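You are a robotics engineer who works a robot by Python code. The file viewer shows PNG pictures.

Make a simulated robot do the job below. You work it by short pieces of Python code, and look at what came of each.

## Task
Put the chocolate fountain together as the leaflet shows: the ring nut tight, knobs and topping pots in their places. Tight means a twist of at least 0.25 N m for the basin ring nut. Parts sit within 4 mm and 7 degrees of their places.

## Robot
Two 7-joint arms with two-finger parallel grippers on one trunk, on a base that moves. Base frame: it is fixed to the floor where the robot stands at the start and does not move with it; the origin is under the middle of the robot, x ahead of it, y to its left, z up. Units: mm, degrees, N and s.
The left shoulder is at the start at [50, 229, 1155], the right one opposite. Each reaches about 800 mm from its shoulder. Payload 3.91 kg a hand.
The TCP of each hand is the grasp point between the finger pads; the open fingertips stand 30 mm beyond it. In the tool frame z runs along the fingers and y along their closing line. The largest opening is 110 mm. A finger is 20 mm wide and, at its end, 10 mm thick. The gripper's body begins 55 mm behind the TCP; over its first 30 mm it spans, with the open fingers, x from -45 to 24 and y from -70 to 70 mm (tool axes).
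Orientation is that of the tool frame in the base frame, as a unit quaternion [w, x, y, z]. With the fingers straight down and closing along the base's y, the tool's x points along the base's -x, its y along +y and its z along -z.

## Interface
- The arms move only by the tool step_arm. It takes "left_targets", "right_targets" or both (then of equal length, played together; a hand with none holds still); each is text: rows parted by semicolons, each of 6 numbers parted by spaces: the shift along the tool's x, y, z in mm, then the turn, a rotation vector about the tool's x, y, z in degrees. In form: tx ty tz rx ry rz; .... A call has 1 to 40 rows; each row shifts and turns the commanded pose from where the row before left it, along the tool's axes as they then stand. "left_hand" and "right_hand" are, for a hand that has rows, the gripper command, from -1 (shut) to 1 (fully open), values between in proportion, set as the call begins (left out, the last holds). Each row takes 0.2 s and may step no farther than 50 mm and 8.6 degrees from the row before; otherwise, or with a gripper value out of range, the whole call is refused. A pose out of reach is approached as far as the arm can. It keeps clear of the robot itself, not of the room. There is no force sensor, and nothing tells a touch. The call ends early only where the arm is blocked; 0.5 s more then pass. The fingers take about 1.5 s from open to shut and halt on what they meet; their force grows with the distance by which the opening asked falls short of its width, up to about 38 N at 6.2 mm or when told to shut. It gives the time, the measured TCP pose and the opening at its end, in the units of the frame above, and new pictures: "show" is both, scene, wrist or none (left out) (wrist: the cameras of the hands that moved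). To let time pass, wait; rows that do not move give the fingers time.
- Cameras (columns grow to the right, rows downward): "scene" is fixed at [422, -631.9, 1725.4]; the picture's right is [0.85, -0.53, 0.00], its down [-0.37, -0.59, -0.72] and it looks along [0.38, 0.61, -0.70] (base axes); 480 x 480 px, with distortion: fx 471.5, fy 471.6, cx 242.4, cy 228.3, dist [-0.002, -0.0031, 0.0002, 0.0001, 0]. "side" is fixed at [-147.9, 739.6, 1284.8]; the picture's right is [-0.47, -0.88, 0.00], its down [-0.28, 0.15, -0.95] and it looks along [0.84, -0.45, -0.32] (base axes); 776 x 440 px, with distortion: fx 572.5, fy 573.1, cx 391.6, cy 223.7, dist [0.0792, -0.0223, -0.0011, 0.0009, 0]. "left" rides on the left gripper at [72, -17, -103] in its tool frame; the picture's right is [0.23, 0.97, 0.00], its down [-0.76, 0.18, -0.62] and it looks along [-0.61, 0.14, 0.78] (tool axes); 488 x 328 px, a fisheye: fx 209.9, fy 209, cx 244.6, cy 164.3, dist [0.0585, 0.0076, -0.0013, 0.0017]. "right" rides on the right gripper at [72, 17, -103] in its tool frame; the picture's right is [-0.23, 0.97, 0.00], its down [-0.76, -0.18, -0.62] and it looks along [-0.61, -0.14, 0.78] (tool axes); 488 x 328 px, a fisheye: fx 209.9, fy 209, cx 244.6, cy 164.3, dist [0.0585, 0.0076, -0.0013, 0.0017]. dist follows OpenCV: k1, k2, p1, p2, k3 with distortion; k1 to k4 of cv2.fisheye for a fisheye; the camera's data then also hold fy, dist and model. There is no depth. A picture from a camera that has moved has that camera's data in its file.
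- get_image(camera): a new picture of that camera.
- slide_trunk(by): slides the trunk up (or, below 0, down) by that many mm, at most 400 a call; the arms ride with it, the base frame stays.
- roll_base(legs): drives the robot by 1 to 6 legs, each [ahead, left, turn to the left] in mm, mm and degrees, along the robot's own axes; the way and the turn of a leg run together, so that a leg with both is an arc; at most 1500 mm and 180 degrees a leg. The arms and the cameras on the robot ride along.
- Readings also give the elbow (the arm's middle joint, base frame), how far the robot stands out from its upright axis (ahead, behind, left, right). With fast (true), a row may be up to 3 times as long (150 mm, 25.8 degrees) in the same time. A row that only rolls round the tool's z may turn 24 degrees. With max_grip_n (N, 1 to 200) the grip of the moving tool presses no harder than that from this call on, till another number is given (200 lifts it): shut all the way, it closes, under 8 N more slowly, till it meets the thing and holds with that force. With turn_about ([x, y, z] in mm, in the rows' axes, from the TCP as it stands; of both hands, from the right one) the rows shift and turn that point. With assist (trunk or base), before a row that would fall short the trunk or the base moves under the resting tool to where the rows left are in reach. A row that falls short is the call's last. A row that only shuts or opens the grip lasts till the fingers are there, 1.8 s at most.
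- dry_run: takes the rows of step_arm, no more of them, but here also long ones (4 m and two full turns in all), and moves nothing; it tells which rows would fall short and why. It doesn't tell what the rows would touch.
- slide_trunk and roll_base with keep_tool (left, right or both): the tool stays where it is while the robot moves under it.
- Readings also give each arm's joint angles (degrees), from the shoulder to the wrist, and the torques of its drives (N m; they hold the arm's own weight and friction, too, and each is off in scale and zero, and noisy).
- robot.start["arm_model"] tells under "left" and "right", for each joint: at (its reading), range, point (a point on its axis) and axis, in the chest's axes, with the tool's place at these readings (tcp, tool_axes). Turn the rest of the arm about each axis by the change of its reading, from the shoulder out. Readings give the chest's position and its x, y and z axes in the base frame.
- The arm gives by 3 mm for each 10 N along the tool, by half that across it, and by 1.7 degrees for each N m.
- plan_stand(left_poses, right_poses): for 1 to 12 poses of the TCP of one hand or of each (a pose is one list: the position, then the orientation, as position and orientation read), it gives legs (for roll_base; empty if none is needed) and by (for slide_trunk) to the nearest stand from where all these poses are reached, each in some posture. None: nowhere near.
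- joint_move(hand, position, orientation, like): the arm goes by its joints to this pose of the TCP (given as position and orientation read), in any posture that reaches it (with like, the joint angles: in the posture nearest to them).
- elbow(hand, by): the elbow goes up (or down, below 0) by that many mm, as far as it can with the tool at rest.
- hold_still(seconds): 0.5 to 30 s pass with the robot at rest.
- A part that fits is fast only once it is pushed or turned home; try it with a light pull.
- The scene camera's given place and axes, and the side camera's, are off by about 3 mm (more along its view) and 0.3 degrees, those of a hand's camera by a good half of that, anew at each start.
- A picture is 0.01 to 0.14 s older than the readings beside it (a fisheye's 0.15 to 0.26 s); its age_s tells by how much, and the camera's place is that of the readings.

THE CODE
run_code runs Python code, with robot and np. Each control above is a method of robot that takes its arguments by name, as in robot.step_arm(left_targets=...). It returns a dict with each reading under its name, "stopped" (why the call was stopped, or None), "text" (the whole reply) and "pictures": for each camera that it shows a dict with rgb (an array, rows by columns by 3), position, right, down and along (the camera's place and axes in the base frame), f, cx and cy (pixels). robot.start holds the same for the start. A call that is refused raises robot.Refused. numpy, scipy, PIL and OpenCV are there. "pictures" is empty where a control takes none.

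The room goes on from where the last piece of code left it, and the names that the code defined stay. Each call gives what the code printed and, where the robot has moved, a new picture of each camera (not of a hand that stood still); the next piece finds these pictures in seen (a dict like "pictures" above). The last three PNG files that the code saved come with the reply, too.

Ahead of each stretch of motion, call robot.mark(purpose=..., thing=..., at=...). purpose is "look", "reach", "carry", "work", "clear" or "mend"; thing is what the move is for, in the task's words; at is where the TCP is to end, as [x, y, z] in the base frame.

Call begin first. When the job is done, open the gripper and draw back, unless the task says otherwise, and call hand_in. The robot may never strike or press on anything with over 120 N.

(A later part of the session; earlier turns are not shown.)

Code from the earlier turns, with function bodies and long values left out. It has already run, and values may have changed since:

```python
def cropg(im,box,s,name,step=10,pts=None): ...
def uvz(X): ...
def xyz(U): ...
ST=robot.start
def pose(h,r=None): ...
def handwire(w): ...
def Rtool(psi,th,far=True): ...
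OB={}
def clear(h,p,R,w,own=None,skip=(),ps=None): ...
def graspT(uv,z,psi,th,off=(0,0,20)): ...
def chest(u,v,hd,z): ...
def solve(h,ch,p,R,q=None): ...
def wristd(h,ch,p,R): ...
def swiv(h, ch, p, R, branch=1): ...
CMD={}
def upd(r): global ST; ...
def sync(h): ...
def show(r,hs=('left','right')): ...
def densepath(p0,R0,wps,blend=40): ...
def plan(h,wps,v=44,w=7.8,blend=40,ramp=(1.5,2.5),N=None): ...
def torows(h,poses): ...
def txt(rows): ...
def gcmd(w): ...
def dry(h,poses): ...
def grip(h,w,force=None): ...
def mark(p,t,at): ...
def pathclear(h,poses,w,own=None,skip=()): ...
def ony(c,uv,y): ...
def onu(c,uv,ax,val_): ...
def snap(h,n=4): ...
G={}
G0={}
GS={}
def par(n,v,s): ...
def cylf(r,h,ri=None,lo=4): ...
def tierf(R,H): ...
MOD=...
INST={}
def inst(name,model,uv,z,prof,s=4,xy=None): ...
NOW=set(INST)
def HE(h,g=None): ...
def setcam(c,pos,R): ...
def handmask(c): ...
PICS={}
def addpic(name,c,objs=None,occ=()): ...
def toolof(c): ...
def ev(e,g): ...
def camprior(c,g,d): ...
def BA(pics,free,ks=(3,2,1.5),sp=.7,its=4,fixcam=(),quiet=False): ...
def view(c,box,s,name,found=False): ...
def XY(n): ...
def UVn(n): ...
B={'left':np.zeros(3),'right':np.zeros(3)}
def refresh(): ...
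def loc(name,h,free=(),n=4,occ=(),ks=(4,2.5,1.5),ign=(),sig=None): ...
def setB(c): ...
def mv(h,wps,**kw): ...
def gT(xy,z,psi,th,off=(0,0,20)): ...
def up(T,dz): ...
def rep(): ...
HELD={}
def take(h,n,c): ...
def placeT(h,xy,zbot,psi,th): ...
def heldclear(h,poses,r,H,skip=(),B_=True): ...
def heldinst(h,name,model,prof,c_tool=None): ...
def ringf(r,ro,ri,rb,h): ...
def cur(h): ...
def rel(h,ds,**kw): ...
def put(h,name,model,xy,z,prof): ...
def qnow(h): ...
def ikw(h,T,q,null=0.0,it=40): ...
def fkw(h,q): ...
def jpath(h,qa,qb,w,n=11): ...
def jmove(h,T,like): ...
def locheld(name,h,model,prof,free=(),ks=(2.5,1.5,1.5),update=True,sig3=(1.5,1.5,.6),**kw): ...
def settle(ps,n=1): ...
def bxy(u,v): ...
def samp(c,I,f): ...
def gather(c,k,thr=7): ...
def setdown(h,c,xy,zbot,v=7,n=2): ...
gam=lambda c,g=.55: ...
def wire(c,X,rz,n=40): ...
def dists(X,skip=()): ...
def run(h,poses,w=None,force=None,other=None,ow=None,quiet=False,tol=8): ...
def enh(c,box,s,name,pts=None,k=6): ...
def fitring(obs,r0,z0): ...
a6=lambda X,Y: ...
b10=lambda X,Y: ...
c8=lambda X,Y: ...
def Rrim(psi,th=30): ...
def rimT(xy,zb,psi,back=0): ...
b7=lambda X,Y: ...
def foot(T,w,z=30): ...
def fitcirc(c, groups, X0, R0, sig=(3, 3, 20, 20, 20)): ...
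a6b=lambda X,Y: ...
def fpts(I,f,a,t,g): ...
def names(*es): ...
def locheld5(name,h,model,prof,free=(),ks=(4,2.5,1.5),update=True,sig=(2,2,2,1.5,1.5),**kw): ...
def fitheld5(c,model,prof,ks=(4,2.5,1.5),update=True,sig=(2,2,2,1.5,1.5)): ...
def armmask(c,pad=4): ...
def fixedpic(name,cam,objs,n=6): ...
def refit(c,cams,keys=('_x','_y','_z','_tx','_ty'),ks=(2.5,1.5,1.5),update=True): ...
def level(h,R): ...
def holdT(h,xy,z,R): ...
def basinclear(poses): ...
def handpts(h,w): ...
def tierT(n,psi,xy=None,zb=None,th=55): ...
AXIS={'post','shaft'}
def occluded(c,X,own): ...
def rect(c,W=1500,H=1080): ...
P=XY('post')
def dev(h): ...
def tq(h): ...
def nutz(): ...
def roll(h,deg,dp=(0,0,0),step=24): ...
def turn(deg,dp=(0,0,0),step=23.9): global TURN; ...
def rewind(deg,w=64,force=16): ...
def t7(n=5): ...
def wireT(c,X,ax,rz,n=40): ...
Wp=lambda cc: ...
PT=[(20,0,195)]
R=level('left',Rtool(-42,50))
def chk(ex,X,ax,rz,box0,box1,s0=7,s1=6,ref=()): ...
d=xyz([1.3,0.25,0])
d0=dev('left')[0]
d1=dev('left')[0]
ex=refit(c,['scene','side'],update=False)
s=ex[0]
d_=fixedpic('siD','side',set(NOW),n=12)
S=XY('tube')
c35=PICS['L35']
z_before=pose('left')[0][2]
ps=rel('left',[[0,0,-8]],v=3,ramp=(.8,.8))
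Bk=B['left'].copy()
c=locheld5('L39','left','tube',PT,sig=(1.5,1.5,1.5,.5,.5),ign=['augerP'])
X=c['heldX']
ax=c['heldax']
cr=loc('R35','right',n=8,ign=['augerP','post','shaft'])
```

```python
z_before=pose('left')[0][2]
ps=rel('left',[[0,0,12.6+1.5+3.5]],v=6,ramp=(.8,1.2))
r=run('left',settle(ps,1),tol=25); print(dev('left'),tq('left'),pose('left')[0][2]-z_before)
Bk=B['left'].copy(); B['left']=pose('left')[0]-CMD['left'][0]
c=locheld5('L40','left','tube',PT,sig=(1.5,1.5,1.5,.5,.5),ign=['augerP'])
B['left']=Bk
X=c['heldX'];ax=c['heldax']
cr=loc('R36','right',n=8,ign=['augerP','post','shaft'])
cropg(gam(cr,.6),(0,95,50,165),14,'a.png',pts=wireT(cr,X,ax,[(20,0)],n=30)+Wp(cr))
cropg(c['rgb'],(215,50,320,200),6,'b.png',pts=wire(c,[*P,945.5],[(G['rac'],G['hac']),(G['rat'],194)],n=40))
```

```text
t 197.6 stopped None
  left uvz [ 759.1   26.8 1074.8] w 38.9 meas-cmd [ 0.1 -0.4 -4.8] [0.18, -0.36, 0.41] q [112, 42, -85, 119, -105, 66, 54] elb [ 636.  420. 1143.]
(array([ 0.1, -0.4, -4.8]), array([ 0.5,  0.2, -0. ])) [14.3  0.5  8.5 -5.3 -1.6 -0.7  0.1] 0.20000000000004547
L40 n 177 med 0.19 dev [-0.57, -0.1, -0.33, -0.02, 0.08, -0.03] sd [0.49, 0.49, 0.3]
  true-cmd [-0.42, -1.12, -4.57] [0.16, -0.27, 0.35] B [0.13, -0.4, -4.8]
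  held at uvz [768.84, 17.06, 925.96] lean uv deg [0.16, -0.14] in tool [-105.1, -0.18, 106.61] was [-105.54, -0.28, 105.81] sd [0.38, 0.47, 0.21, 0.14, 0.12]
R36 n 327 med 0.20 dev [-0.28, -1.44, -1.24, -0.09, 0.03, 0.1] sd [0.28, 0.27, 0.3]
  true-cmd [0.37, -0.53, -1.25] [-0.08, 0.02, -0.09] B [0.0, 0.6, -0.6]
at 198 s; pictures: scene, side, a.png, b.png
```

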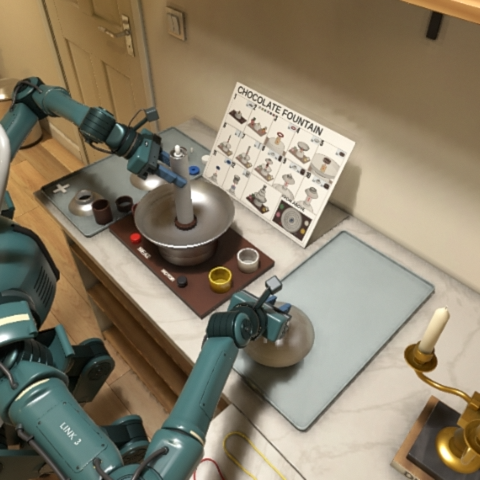

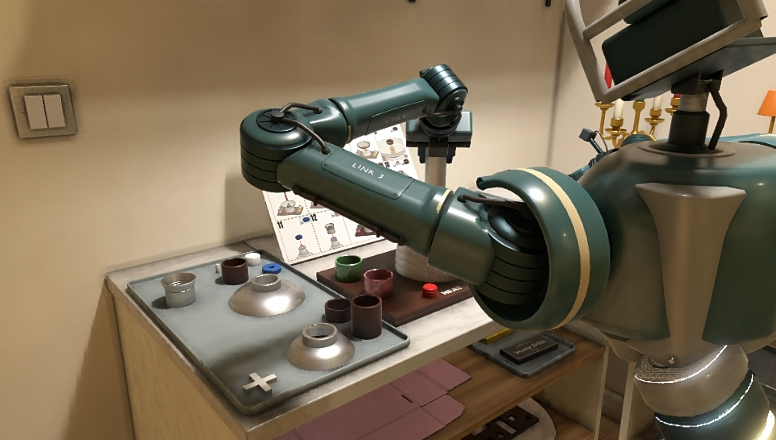

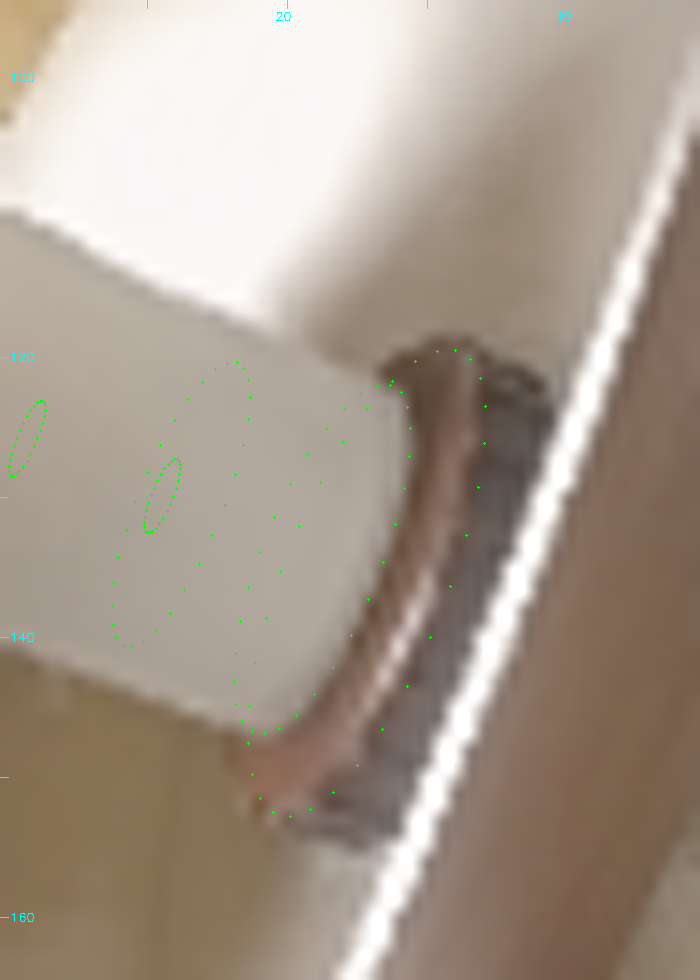

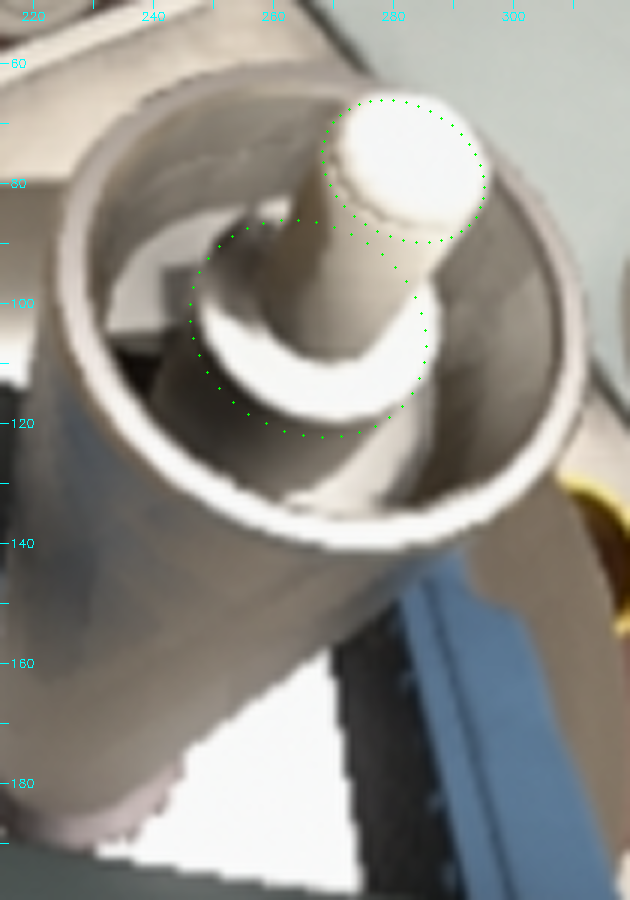

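```python
par('tubeP_z',926.05,.4); put('left','tubeP','tube',xyz([768.7,17.35,0])[:2],'tubeP_z',[(20,0,196.3)]); AXIS.add('tubeP')
NOW.discard('post'); NOW.discard('shaft'); 
MOD['augertip']=[('sil','rat','hac+6','hau-3'),('far','rat','hau-1')]; INST['augerP']['m']='augertip'; INST['augerP']['prof']=[(5,174,195)]; G['augerP_z']=G0['augerP_z']=946.2
OB['augerP']=(P.copy(),[(5,1120,1142)])
OB['basinP']=(P.copy(),[(76,906,909),(92,914,924),(107,923,935),(122,935,951)])
CH=(np.array(ST['chest position']),np.array(ST['chest axes']).T)
for th in (55,58):
  for psi in (-30,-45,-55,-65,-75,-90):
    T=gT(XY('spL'),G['ZT']+40,psi,th,(0,0,19)); s=swiv('left',CH,*T)
    T2=gT(P,920.5+40,psi,th,(0,0,19)); s2=swiv('left',CH,*T2)
    f=lambda a:(round(a[0],1),a[1])
    print(th,psi,f(clear('left',*T,62,own='spL')),round(wristd('left',CH,*T)),None if s is None else (round(s[0]),s[1].astype(int).tolist()),'| post',f(clear('left',*T2,62,skip=('nutP','post'),own='tubeP')),None if s2 is None else round(s2[0]))
```

```text
55 -30 (14.3, 'fin-rim') 173 None | post (-5.0, 'fin-basinP') 15
55 -45 (14.3, 'fin-rim') 212 None | post (-5.0, 'fin-basinP') 16
55 -55 (14.3, 'fin-rim') 240 (3, [58, 112, -83, 141, -64, 15, -43]) | post (-5.0, 'fin-basinP') 19
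55 -65 (10.9, 'fin-spS') 269 (9, [61, 109, -83, 135, -46, 26, -65]) | post (-5.0, 'fin-basinP') 23
55 -75 (7.8, 'fin-spS') 297 (15, [59, 106, -80, 129, -39, 36, -76]) | post (-5.0, 'fin-basinP') 29
55 -90 (8.1, 'fin-spS') 337 (23, [56, 99, -73, 121, -36, 52, -85]) | post (-5.0, 'fin-basinP') 39
58 -30 (13.9, 'fin-tierS') 174 None | post (-4.8, 'fin-basinP') 14
58 -45 (14.5, 'fin-rim') 214 None | post (-4.8, 'fin-basinP') 15
58 -55 (10.8, 'body-tierS') 243 (3, [62, 112, -89, 141, -54, 14, -55]) | post (-4.8, 'fin-basinP') 18
58 -65 (10.5, 'fin-spS') 272 (9, [52, 110, -78, 135, -30, 23, -82]) | post (-4.8, 'fin-basinP') 22
58 -75 (7.7, 'fin-spS') 301 (15, [41, 107, -67, 129, -23, 33, -92]) | post (-4.8, 'fin-basinP') 28
58 -90 (8.3, 'fin-spS') 342 (24, [55, 99, -74, 120, -31, 52, -90]) | post (-4.8, 'fin-basinP') 38
at 198 s; pictures: none, as the robot has not moved
```

```python
def simarm(h,ps,q=None):
    q=qnow(h) if q is None else q; out=[]
    for p,R_ in ps:
        q,e,er=ikw(h,(p,R_),q); out.append((np.degrees(q).round().astype(int).tolist(),round(e,1),round(wristd(h,CH,p,R_))))
    return out
B['left']=np.array([-0.3,0.3,-0.5])
Ts=gT(XY('spL'),G['ZT']+41,-76,55,(0,0,19))
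Tpre=(Ts[0]-Ts[1][:,2]*45+[0,0,8],Ts[1])
p0,R0=cur('left'); p0=p0+[0,0,0]
Rm=Rtool(-72,52)
ps=mv('left',[(p0-R0[:,2]*62,R0),(xyz([715,230,1040]),Rm),(Tpre[0]+xyz([8,14,35]),Ts[1]),Tpre],v=44,blend=40,ramp=(2.5,2.5))
cl=[(round(a),b) for a,b in [clear('left',p,R,60) for p,R in ps]]
print(len(ps),cl,dry('left',ps+mv('left',[Ts])[-1:]))
for a in simarm('left',ps): print(a)
```

```text
13 [(9, 'fin-tubeP'), (11, 'fin-tubeP'), (26, 'fin-tubeP'), (50, 'fin-tubeP'), (83, 'fin-tubeP'), (91, 'fin-basinP'), (95, 'fin-basinP'), (107, 'fin-basinP'), (92, 'fin-spL'), (66, 'fin-spL'), (41, 'fin-spL'), (25, 'fin-spL'), (21, 'fin-spL')] every row is in reach
([113, 43, -84, 119, -103, 67, 53], np.float64(0.0), 345)
([115, 45, -82, 121, -100, 69, 53], np.float64(0.0), 336)
([116, 52, -80, 125, -95, 69, 49], np.float64(0.0), 319)
([113, 61, -78, 127, -89, 64, 35], np.float64(0.0), 308)
([108, 71, -77, 128, -80, 60, 18], np.float64(0.0), 303)
([104, 79, -77, 127, -70, 58, 0], np.float64(0.0), 307)
([101, 86, -78, 125, -59, 59, -20], np.float64(0.0), 319)
([98, 93, -79, 125, -53, 59, -33], np.float64(0.0), 319)
([95, 100, -83, 126, -49, 59, -43], np.float64(0.0), 314)
([94, 107, -87, 126, -45, 59, -54], np.float64(0.0), 314)
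([92, 111, -93, 125, -43, 59, -65], np.float64(0.0), 316)
([91, 112, -96, 127, -44, 55, -68], np.float64(0.0), 309)
([91, 112, -98, 127, -45, 54, -68], np.float64(0.0), 307)
at 198 s; pictures: scene, side
```

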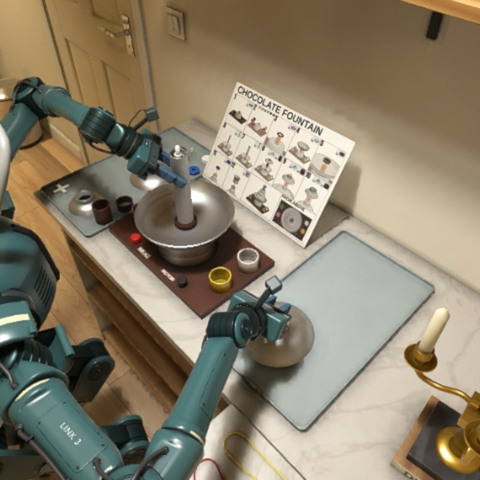

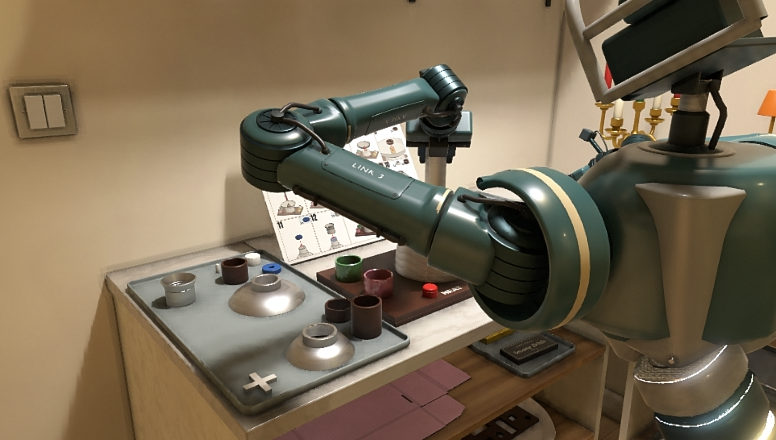

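```python
mark('clear','steel tube',p0-R0[:,2]*62)
grip('left',60)
mark('reach','tall sleeve',Ts[0])
run('left',settle(ps,1))
c=loc('L41','left',free=['spL_x','spL_y'])
print(UVn('spL'))
view(c,(120,20,400,240),3.5,'a.png')
s=fixedpic('scE','scene',set(NOW),n=12); d_=fixedpic('siE','side',set(NOW),n=12)
par('tubeP_tx',0,.3);par('tubeP_ty',0,.3); INST['tubeP']['tx']='tubeP_tx';INST['tubeP']['ty']='tubeP_ty'
GS['tubeP_x']=GS['tubeP_y']=.4
sd=BA(['scE','siE'],['tubeP_x','tubeP_y','tubeP_z','tubeP_tx','tubeP_ty'],ks=(2,1.5),fixcam=['scE','siE'],quiet=True)
print({k:(round(G[k],2),round(v,2)) for k,v in sd.items()},UVn('tubeP'))
view(s,(160,135,215,235),9,'b.png'); view(d_,(400,100,470,230),7,'c.png')
```

```text
t 198.6 stopped None
  left uvz [ 759.2   27.2 1079.2] w 60.0 meas-cmd [ 0.2  0.  -0.4] [-0.1, -0.02, 0.38] q [112, 42, -85, 118, -105, 66, 54] elb [ 634.  421. 1146.]
t 201.9 stopped None
  left uvz [650.8 313.4 907.5] w 60.0 meas-cmd [-0.4 -0.1 -1.5] [0.02, -0.2, 0.32] q [91, 112, -98, 128, -45, 53, -68] elb [ 338.  584. 1047.]
L41 n 618 med 0.21 dev [-0.39, 0.62, -0.74, 0.08, -0.09, -0.02] sd [0.25, 0.23, 0.25]
  true-cmd [-0.93, 0.63, -2.28] [0.13, -0.26, 0.32] B [-0.3, 0.3, -0.5]
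[663.6 263.4]
{'tubeP_x': (np.float64(750.42), np.float64(0.3)), 'tubeP_y': (np.float64(167.61), np.float64(0.32)), 'tubeP_z': (np.float64(926.06), np.float64(0.3)), 'tubeP_tx': (np.float64(0.05), np.float64(0.16)), 'tubeP_ty': (np.float64(0.08), np.float64(0.17))} [768.7  17.3]
at 202 s; pictures: scene, left, side, a.png, b.png, c.png
```

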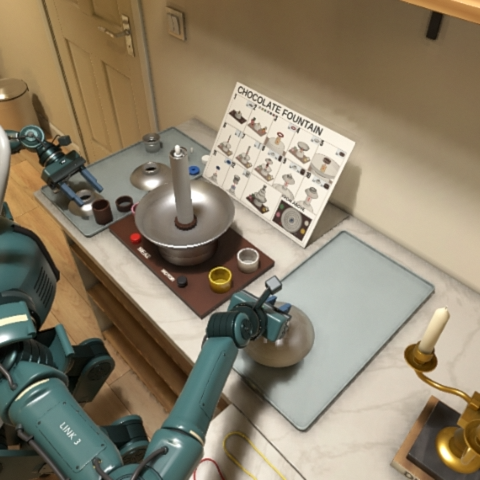

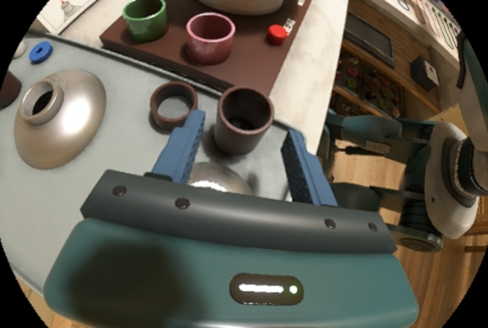

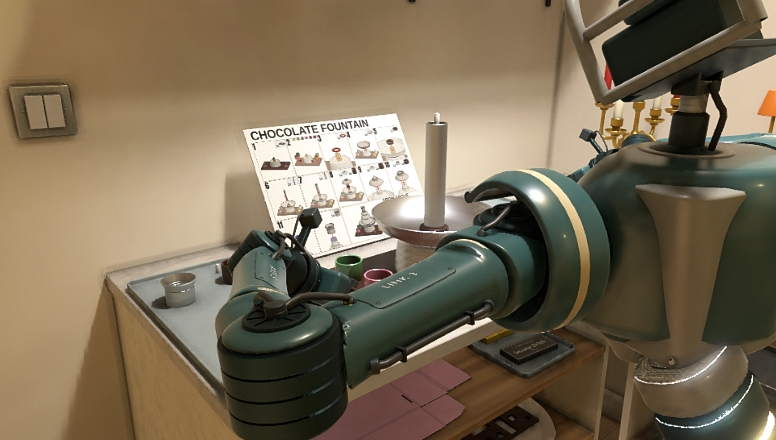

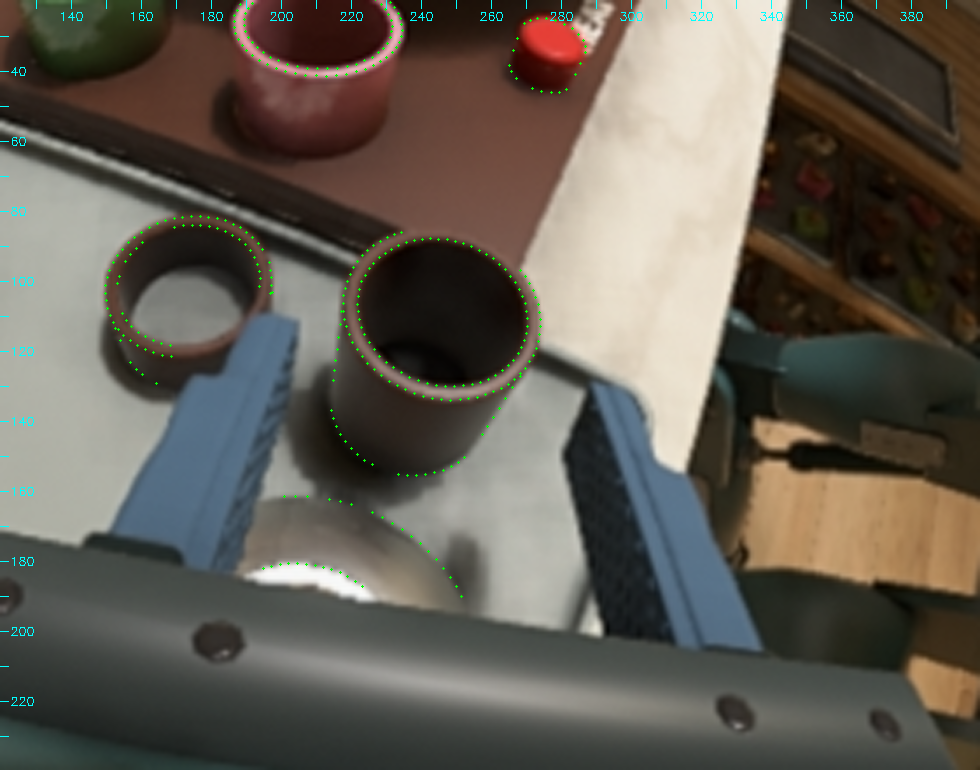

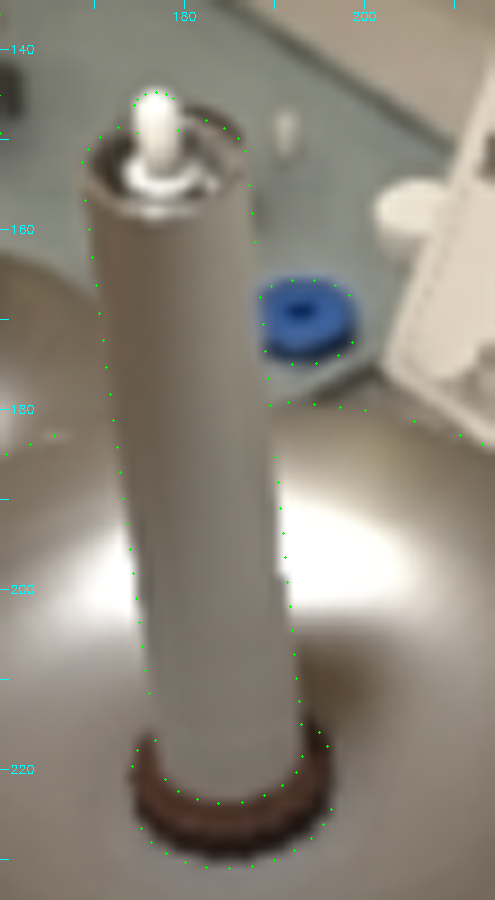

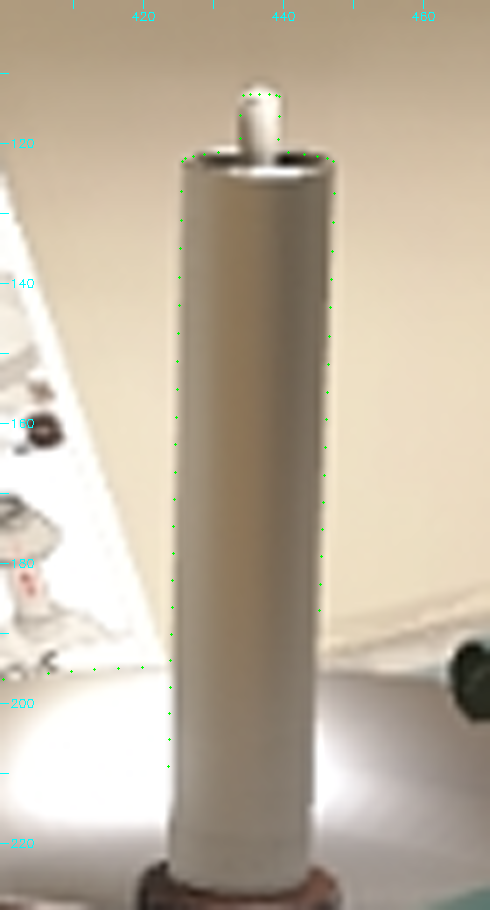

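```python
B['left']=np.array([-0.6,0.5,-1.8]); refresh()
Ts=gT(XY('spL'),G['ZT']+41,-76,55,(0,0,19))
ps=mv('left',[Ts],v=20,ramp=(1.5,2))
print(len(ps),pathclear('left',ps,60,own='spL'))
run('left',ps)
grip('left',0,force=28)
c=loc('L42','left',ign=['spL'])
take('left','spL',c)
PSL=[(24,0,54.6)]
c=locheld5('L43','left','spL',PSL,sig=(1.5,1.5,.4,1,1))
view(c,(170,70,340,230),6,'a.png')
sd=BA(['scE','siE','R36'],['nutP_z'],ks=(2,1.5),fixcam=['scE','siE','R36'],quiet=True); print(G['nutP_z'],sd)
```

```text
5 (9.4, 'fin-spS', 4)
t 203.2 stopped None
  left uvz [659.4 276.5 874.3] w 60.0 meas-cmd [-0.7 -1.6 -2.2] [0.02, -0.2, 0.32] q [87, 105, -103, 130, -49, 42, -67] elb [ 374.  584. 1048.]
t 204.5 stopped None
  left uvz [660.4 277.6 875.9] w 48.0 meas-cmd [ 0.1 -0.3 -0.6] [0.0, -0.13, 0.46] q [87, 106, -102, 130, -49, 42, -67] elb [ 374.  584. 1050.]
L42 n 540 med 0.29 dev [-0.87, 1.18, -1.57, 0.06, -0.01, -0.07] sd [0.21, 0.2, 0.23]
  true-cmd [-1.38, 0.75, -2.24] [0.1, -0.16, 0.34] B [-0.6, 0.5, -1.8]
held offset [-32.9  -0.3  42.7]
L43 n 540 med 0.29 dev [-0.87, 1.18, -1.57, 0.06, -0.01, -0.07] sd [0.21, 0.2, 0.23]
  true-cmd [-1.39, 0.75, -2.24] [0.1, -0.16, 0.34] B [-0.6, 0.5, -1.8]
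  held at uvz [663.39, 264.15, 823.1] lean uv deg [-0.41, -0.38] in tool [-33.12, -0.32, 41.91] was [-32.89, -0.34, 42.74] sd [0.34, 0.21, 0.23, 0.2, 0.41]
910.1199598148881 {'nutP_z': np.float64(0.5620839038155208)}
at 205 s; pictures: scene, left, side, a.png
```

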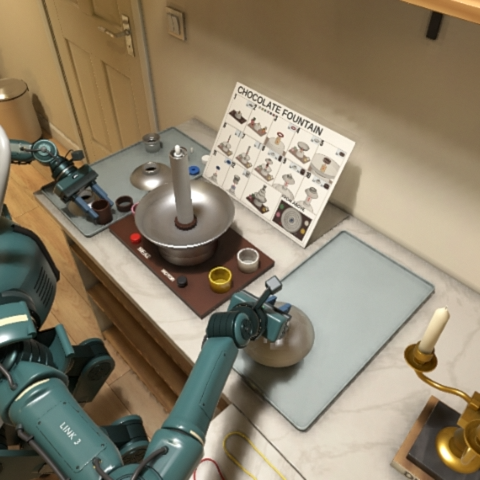

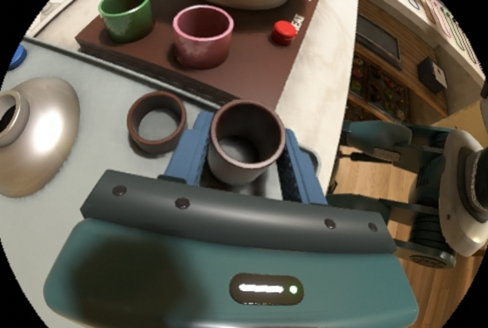

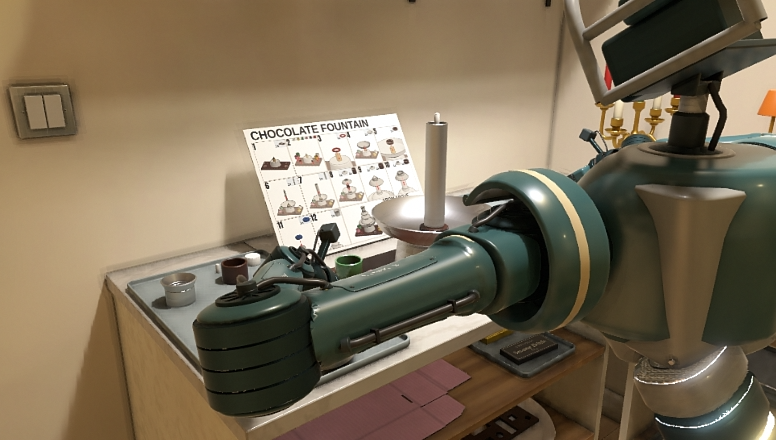

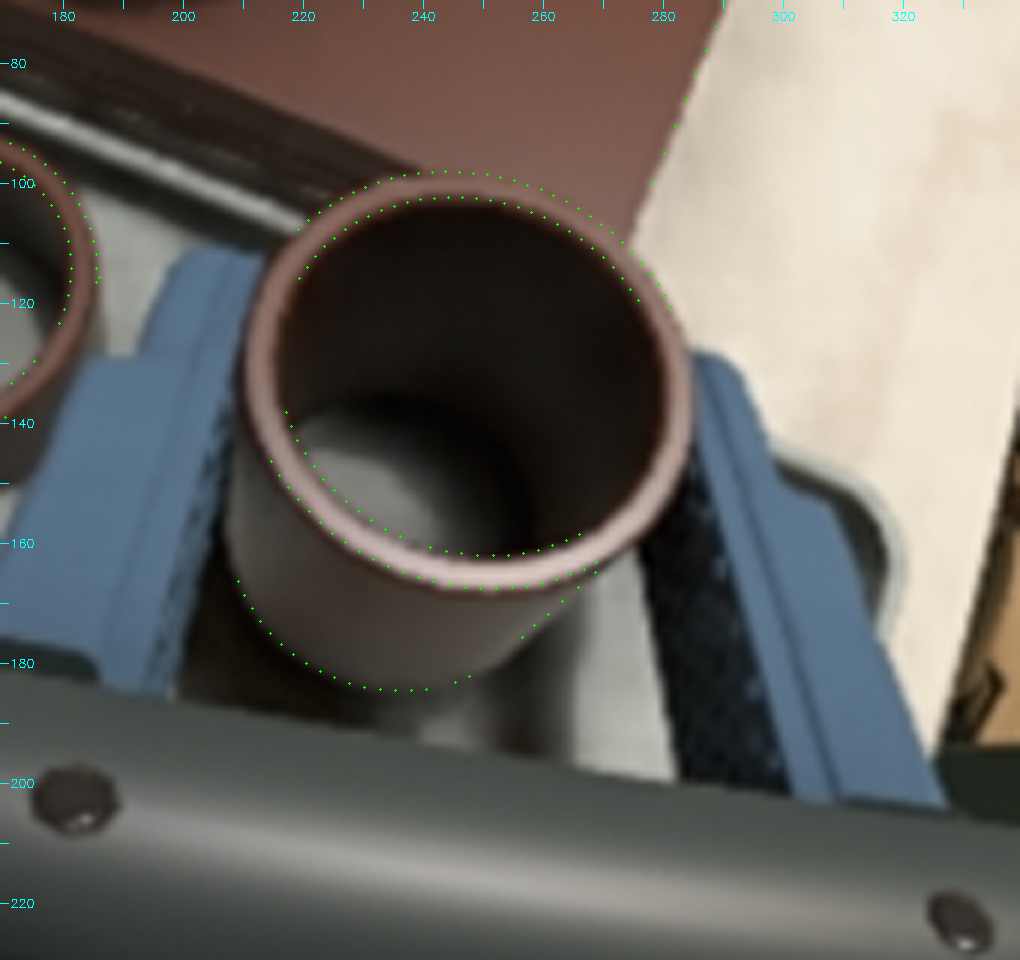

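```python
PT_=XY('tubeP').copy(); ZTOP=G['tubeP_z']+G['ht']; print(ZTOP)
tp,tR=toolof(c); a=tR@HELD['left']['ax']*.5+np.array([0,0,.5]); HELD['left']['ax']=tR.T@(a/np.linalg.norm(a))
p0,R0=cur('left')
R=level('left',Rtool(-58,55)); B['left']=np.array([-0.3,-0.3,-0.5]); T=holdT('left',PT_,ZTOP+5,R)
ps=mv('left',[(p0+[0,0,70],R0),(np.r_[(p0*.55+T[0]*.45)[:2]+xyz([15,0,0])[:2],T[0][2]+15],R),up(T,38),T],v=44,blend=40,ramp=(2,3))
hc=heldclear('left',ps,24,55); hh=[round(clear('left',p,R_,48)[0]) for p,R_ in ps]
print(len(ps),hc,hh,dry('left',ps)); print([a[2] for a in simarm('left',ps)])
print([ (uvz(p+B['left']+R_@HELD['left']['o'])).round().tolist() for p,R_ in ps[-7:]])
```

```text
1122.3114831274784
15 [(3.2, 'rim', 0), (30.8, 'spS', 1), (63.2, 'spS', 2), (79.8, 'pinkP', 3), (82.9, 'basinP', 4), (87.9, 'basinP', 5), (109.2, 'basinP', 6), (125.0, 'tubeP', 7), (104.9, 'tubeP', 8), (75.0, 'tubeP', 9), (43.8, 'tubeP', 10), (18.4, 'augerP', 11), (20.8, 'augerP', 12), (12.4, 'tubeP', 13), (6.4, 'tubeP', 14)] [21, 48, 87, 108, 113, 122, 141, 132, 118, 100, 74, 52, 43, 27, 22] every row is in reach
[297, 293, 291, 287, 289, 298, 311, 330, 351, 371, 386, 404, 414, 403, 399]
[[724.0, 159.0, 1124.0], [736.0, 128.0, 1146.0], [747.0, 89.0, 1153.0], [759.0, 51.0, 1160.0], [768.0, 20.0, 1154.0], [769.0, 17.0, 1134.0], [769.0, 17.0, 1127.0]]
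at 205 s; pictures: scene, side
```

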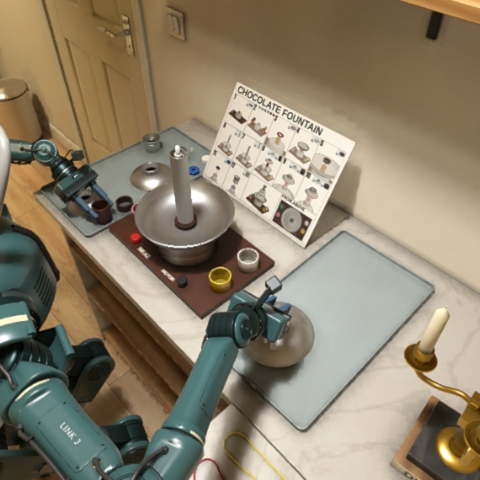

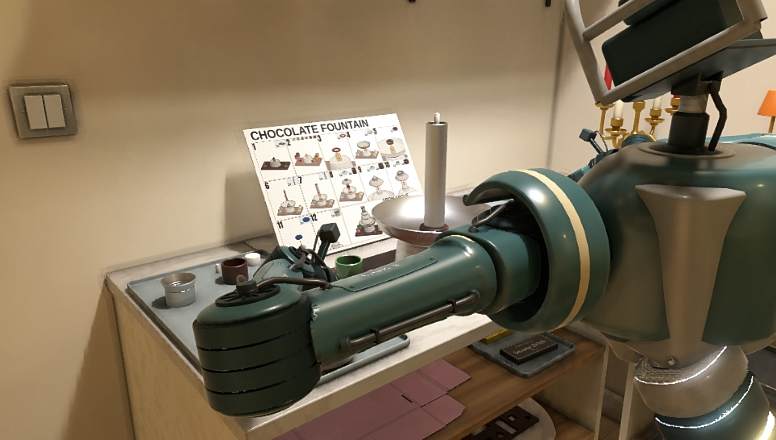

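```python
ps=mv('left',[(p0+[0,0,70],R0),(np.r_[(p0*.55+T[0]*.45)[:2]+xyz([15,0,0])[:2],T[0][2]+22],R),up(T,44),T],v=43,blend=36,ramp=(2,3.5))
mark('carry','tall sleeve',holdT('left',PT_,922,R)[0])
run('left',settle(ps,2))
def measure(name,h,model,prof,sig=(1.5,1.5,1.2,.4,.4),ign=()):
    Bk=B[h].copy(); B[h]=Bk*.5+(pose(h)[0]-CMD[h][0])*.7
    c=locheld5(name,h,model,prof,sig=sig,ign=ign); B[h]=Bk
    c1=(c['heldX'].copy(),c['heldax'].copy())
    ex=refit(c,['scene','side'],update=False)
    print('  to axis uv',uvz(np.r_[PT_,0]-c['heldX'])[:2],'(hand only',uvz(np.r_[PT_,0]-c1[0])[:2],')')
    return c,ex
c,ex=measure('L44','left','spL',PSL)
X=c['heldX'];ax=c['heldax']
view(c,(170,70,340,230),6,'a.png')
chk(ex,X,ax,[(24,0),(24,54.6)],(155,105,205,185),(412,80,462,150),11,12,ref=[(20,ZTOP),(20,ZTOP-30)])
```

```text
t 208.0 stopped None
  left uvz [ 760.3   31.2 1176. ] w 48.0 meas-cmd [-0.5  0.6 -3. ] [-0.09, -0.13, 0.27] q [115, 44, -76, 106, -84, 63, 25] elb [ 624.  431. 1157.]
L44 n 60 med 0.10 dev [-0.42, 0.35, -0.2, 0.06, 0.07, -0.08] sd [0.63, 0.66, 0.61]
  true-cmd [-1.05, 0.62, -2.96] [-0.07, -0.03, 0.15] B [-0.53, 0.3, -2.32]
  held at uvz [767.9, 18.11, 1124.33] lean uv deg [0.11, -0.08] in tool [-33.56, 0.05, 42.23] was [-33.12, -0.32, 41.91] sd [0.21, 0.2, 0.23, 0.2, 0.24]
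  refit uvz [767.9, 18.26, 1124.58] lean [0.05, -0.09] in tool [-33.43, -0.03, 41.99] sd [0.2, 0.18, 0.2, 0.2, 0.24]
  to axis uv [ 0.8 -0.9] (hand only [ 0.8 -0.8] )
at 208 s; pictures: scene, left, side, a.png, b.png, c.png
```

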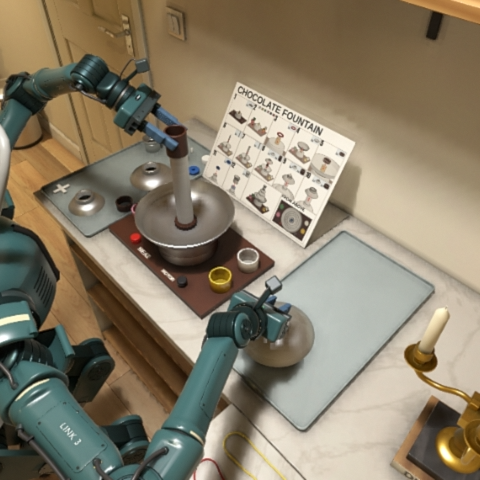

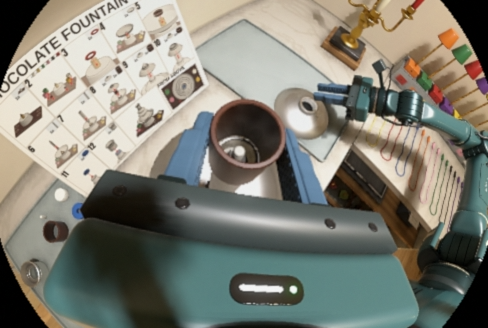

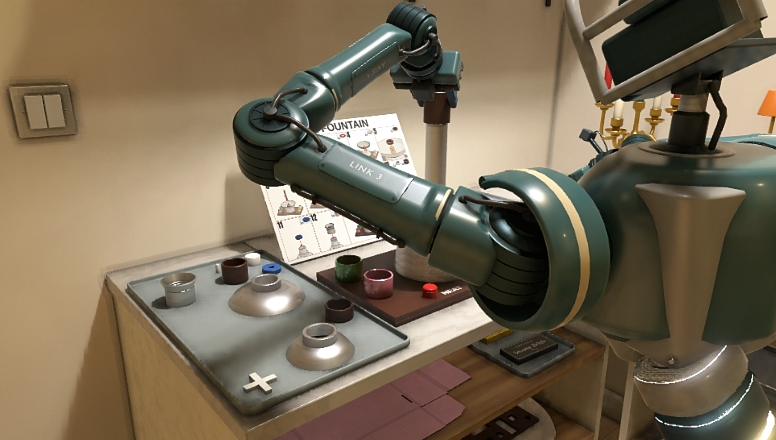

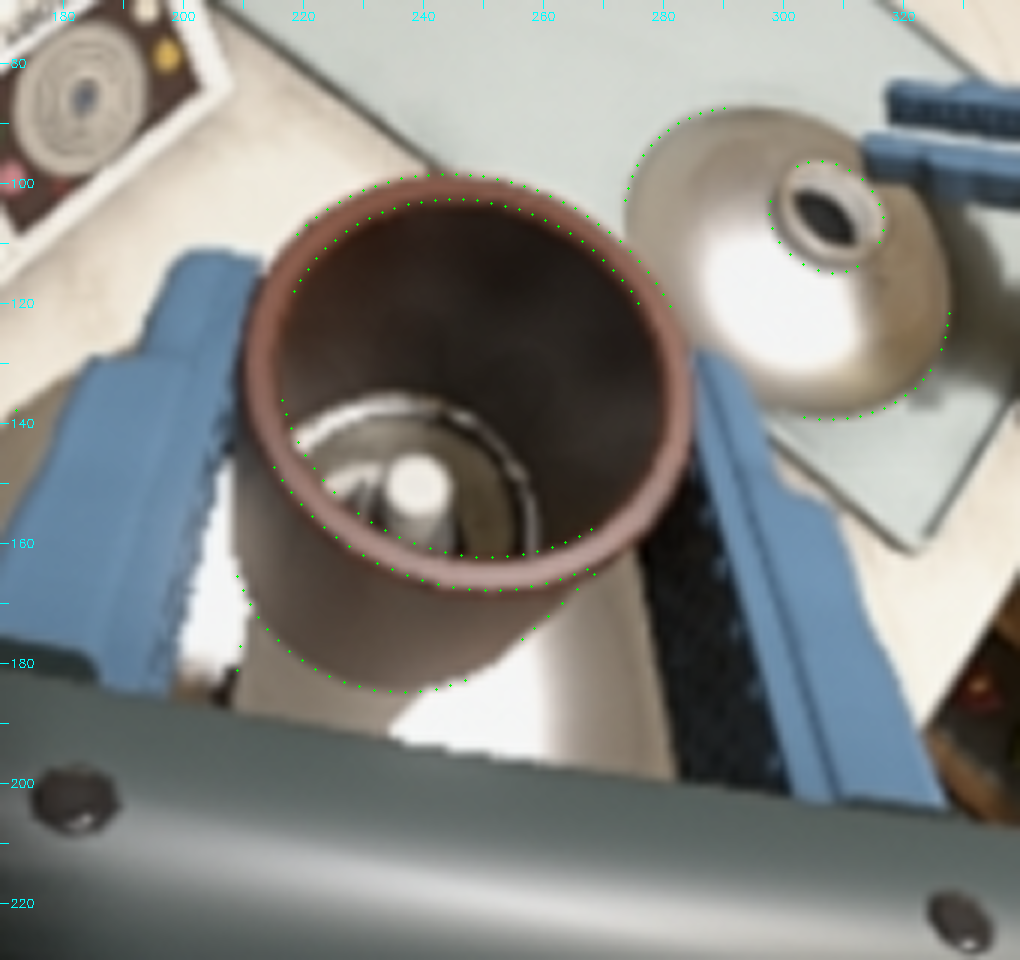

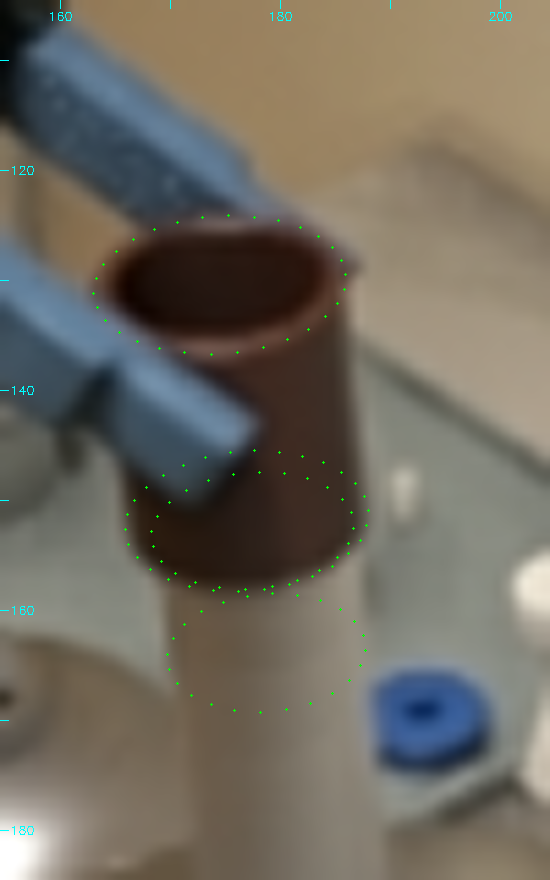

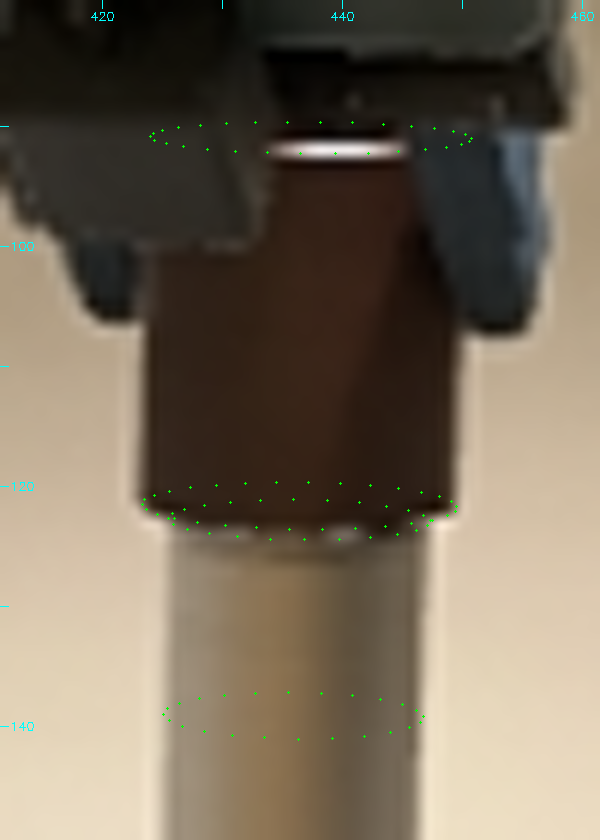

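```python
cropg(gam(c,.7),(205,125,270,195),14,'a.png',pts=wire(c,[*PT_,ZTOP],[(20,0),(16.85,0),(20,-30)],n=70)+wire(c,[*P,1140.3],[(5,0)],n=24))
cropg(gam(c,.7),(205,125,270,195),14,'b.png',pts=wireT(c,X,ax,[(G['rsi'],0)],n=70))
```

```text
at 208 s; pictures: a.png, b.png
```

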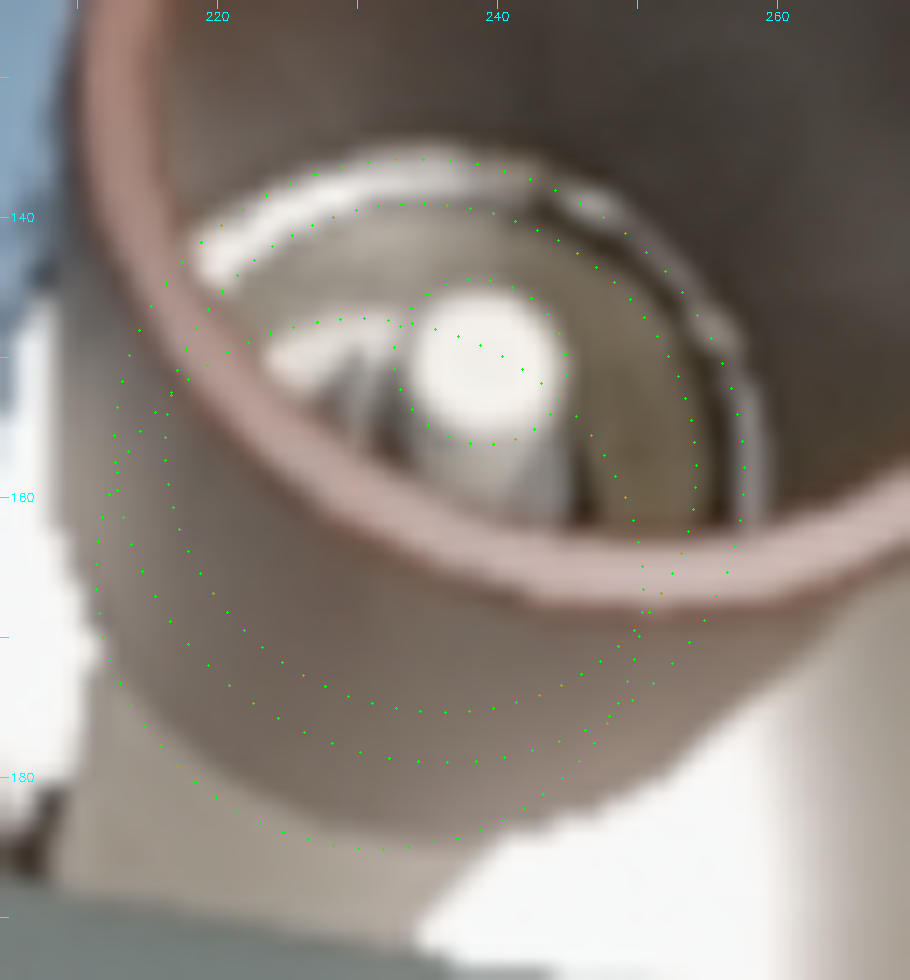

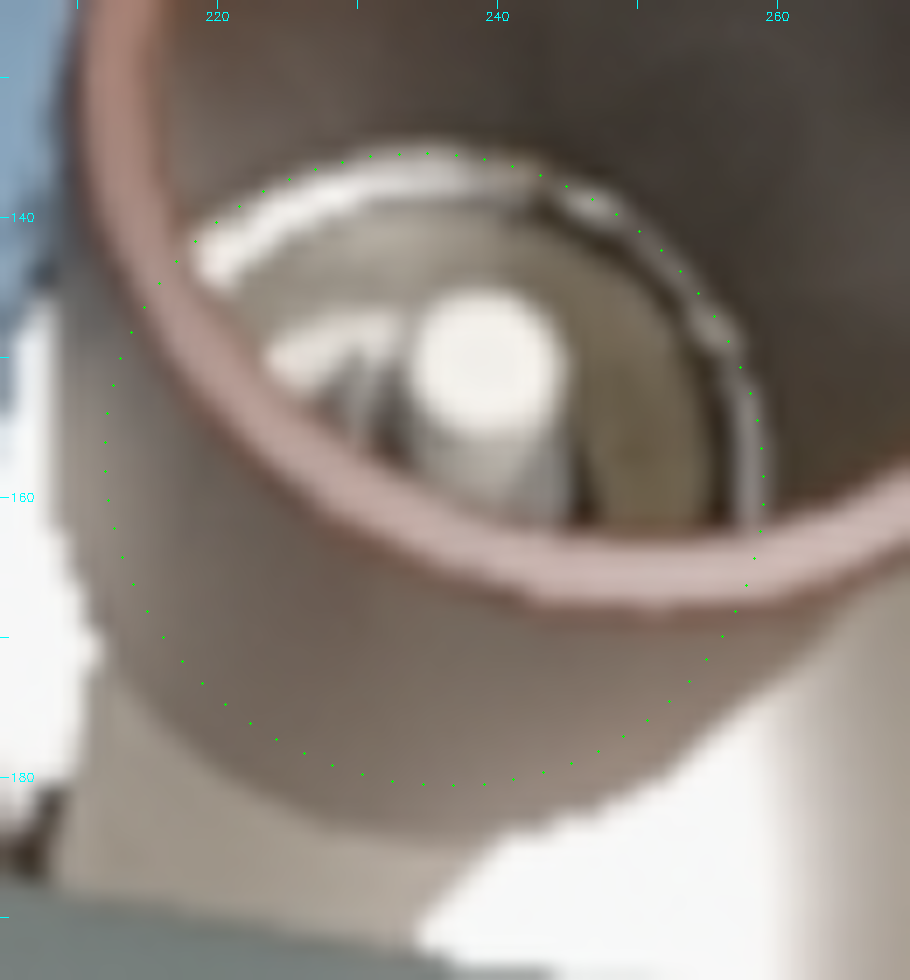

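```python
def enter(h,duv,gap,depth=8,v=4):
    d=xyz([duv[0],duv[1],0]); d0=dev(h)[0]
    ps=rel(h,[d+[0,0,-max(gap-2.5,0.3)],d+[0,0,-(gap+depth)]],v=v,blend=1.5,ramp=(1.5,.8))
    run(h,ps,tol=20,quiet=True); d1=dev(h)[0]; print('enter',ST['time_s'],d0,'->',d1,tq(h)); return d0,d1
d0,d1=enter('left',(0.6,-1.0),2.2+2,7)
zc=1124.6+2.5-11.2   # commanded bottom
if d1[2]<1.5:
    ps=rel('left',[[0,0,-60]],v=15,ramp=(1,.7)); run('left',ps,tol=20,quiet=True); d1=dev('left'); print(d1,tq('left')); zc-=60
    if d1[0][2]<2.5:
        ps=rel('left',[[0,0,-(zc-927)]],v=22,ramp=(.8,2.5)); run('left',settle(ps,1),tol=20); print(dev('left'),tq('left')); zc=927
c,ex=measure('L45','left','spL',PSL,ign=['augerP'])
X=c['heldX'];ax=c['heldax']
view(c,(100,20,400,230),3.3,'a.png')
cr=loc('R37','right',n=8,ign=['augerP'])
cropg(gam(cr,.6),(0,95,50,165),14,'b.png',pts=wireT(cr,X,ax,[(24,0)],n=30)+wire(cr,[*P,G['nutP_z']],[(27,12)]))
```

```text
enter 209.1 [-0.4  0.7 -3. ] -> [-0.   1.1 -1.3] [10.4 -0.6  5.5 -2.5 -0.3 -0.8 -0. ]
(array([-0.7, -0.5, -1.9]), array([ 0.2,  0.1, -0. ])) [10.5 -0.6  5.7 -2.2 -0.3 -0.7 -0. ]
t 212.4 stopped None
  left uvz [761.8  29.  976.9] w 48.0 meas-cmd [ 0.7 -0.4 -2. ] [-0.09, -0.13, 0.27] q [94, 51, -88, 123, -115, 45, 38] elb [ 624.  458. 1067.]
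(array([ 0.6, -0.5, -2. ]), array([ 0.2,  0.2, -0.1])) [10.7  0.2  6.  -0.5 -0.3 -0.6 -0. ]
L45 n 83 med 0.40 dev [-0.55, 0.79, -0.38, 0.09, -0.08, 0.01] sd [0.16, 0.23, 0.28]
  true-cmd [0.45, 0.68, -2.18] [0.0, -0.16, 0.19] B [0.32, -0.43, -1.62]
  held at uvz [770.24, 17.22, 925.35] lean uv deg [0.12, -0.22] in tool [-33.39, -0.21, 41.9] was [-33.56, 0.05, 42.23] sd [0.26, 0.29, 1.09, 0.26, 0.27]
  refit uvz [770.31, 17.23, 925.33] lean [0.09, -0.21] in tool [-33.4, -0.28, 41.93] sd [0.3, 0.28, 1.04, 0.26, 0.28]
  to axis uv [-1.6  0.1] (hand only [-1.5  0.1] )
R37 n 330 med 0.19 dev [-0.22, -1.37, -0.95, -0.07, 0.04, 0.1] sd [0.28, 0.27, 0.3]
  true-cmd [0.33, -0.52, -1.21] [-0.07, 0.02, -0.1] B [0.0, 0.6, -0.6]
at 212 s; pictures: scene, left, side, a.png, b.png
```

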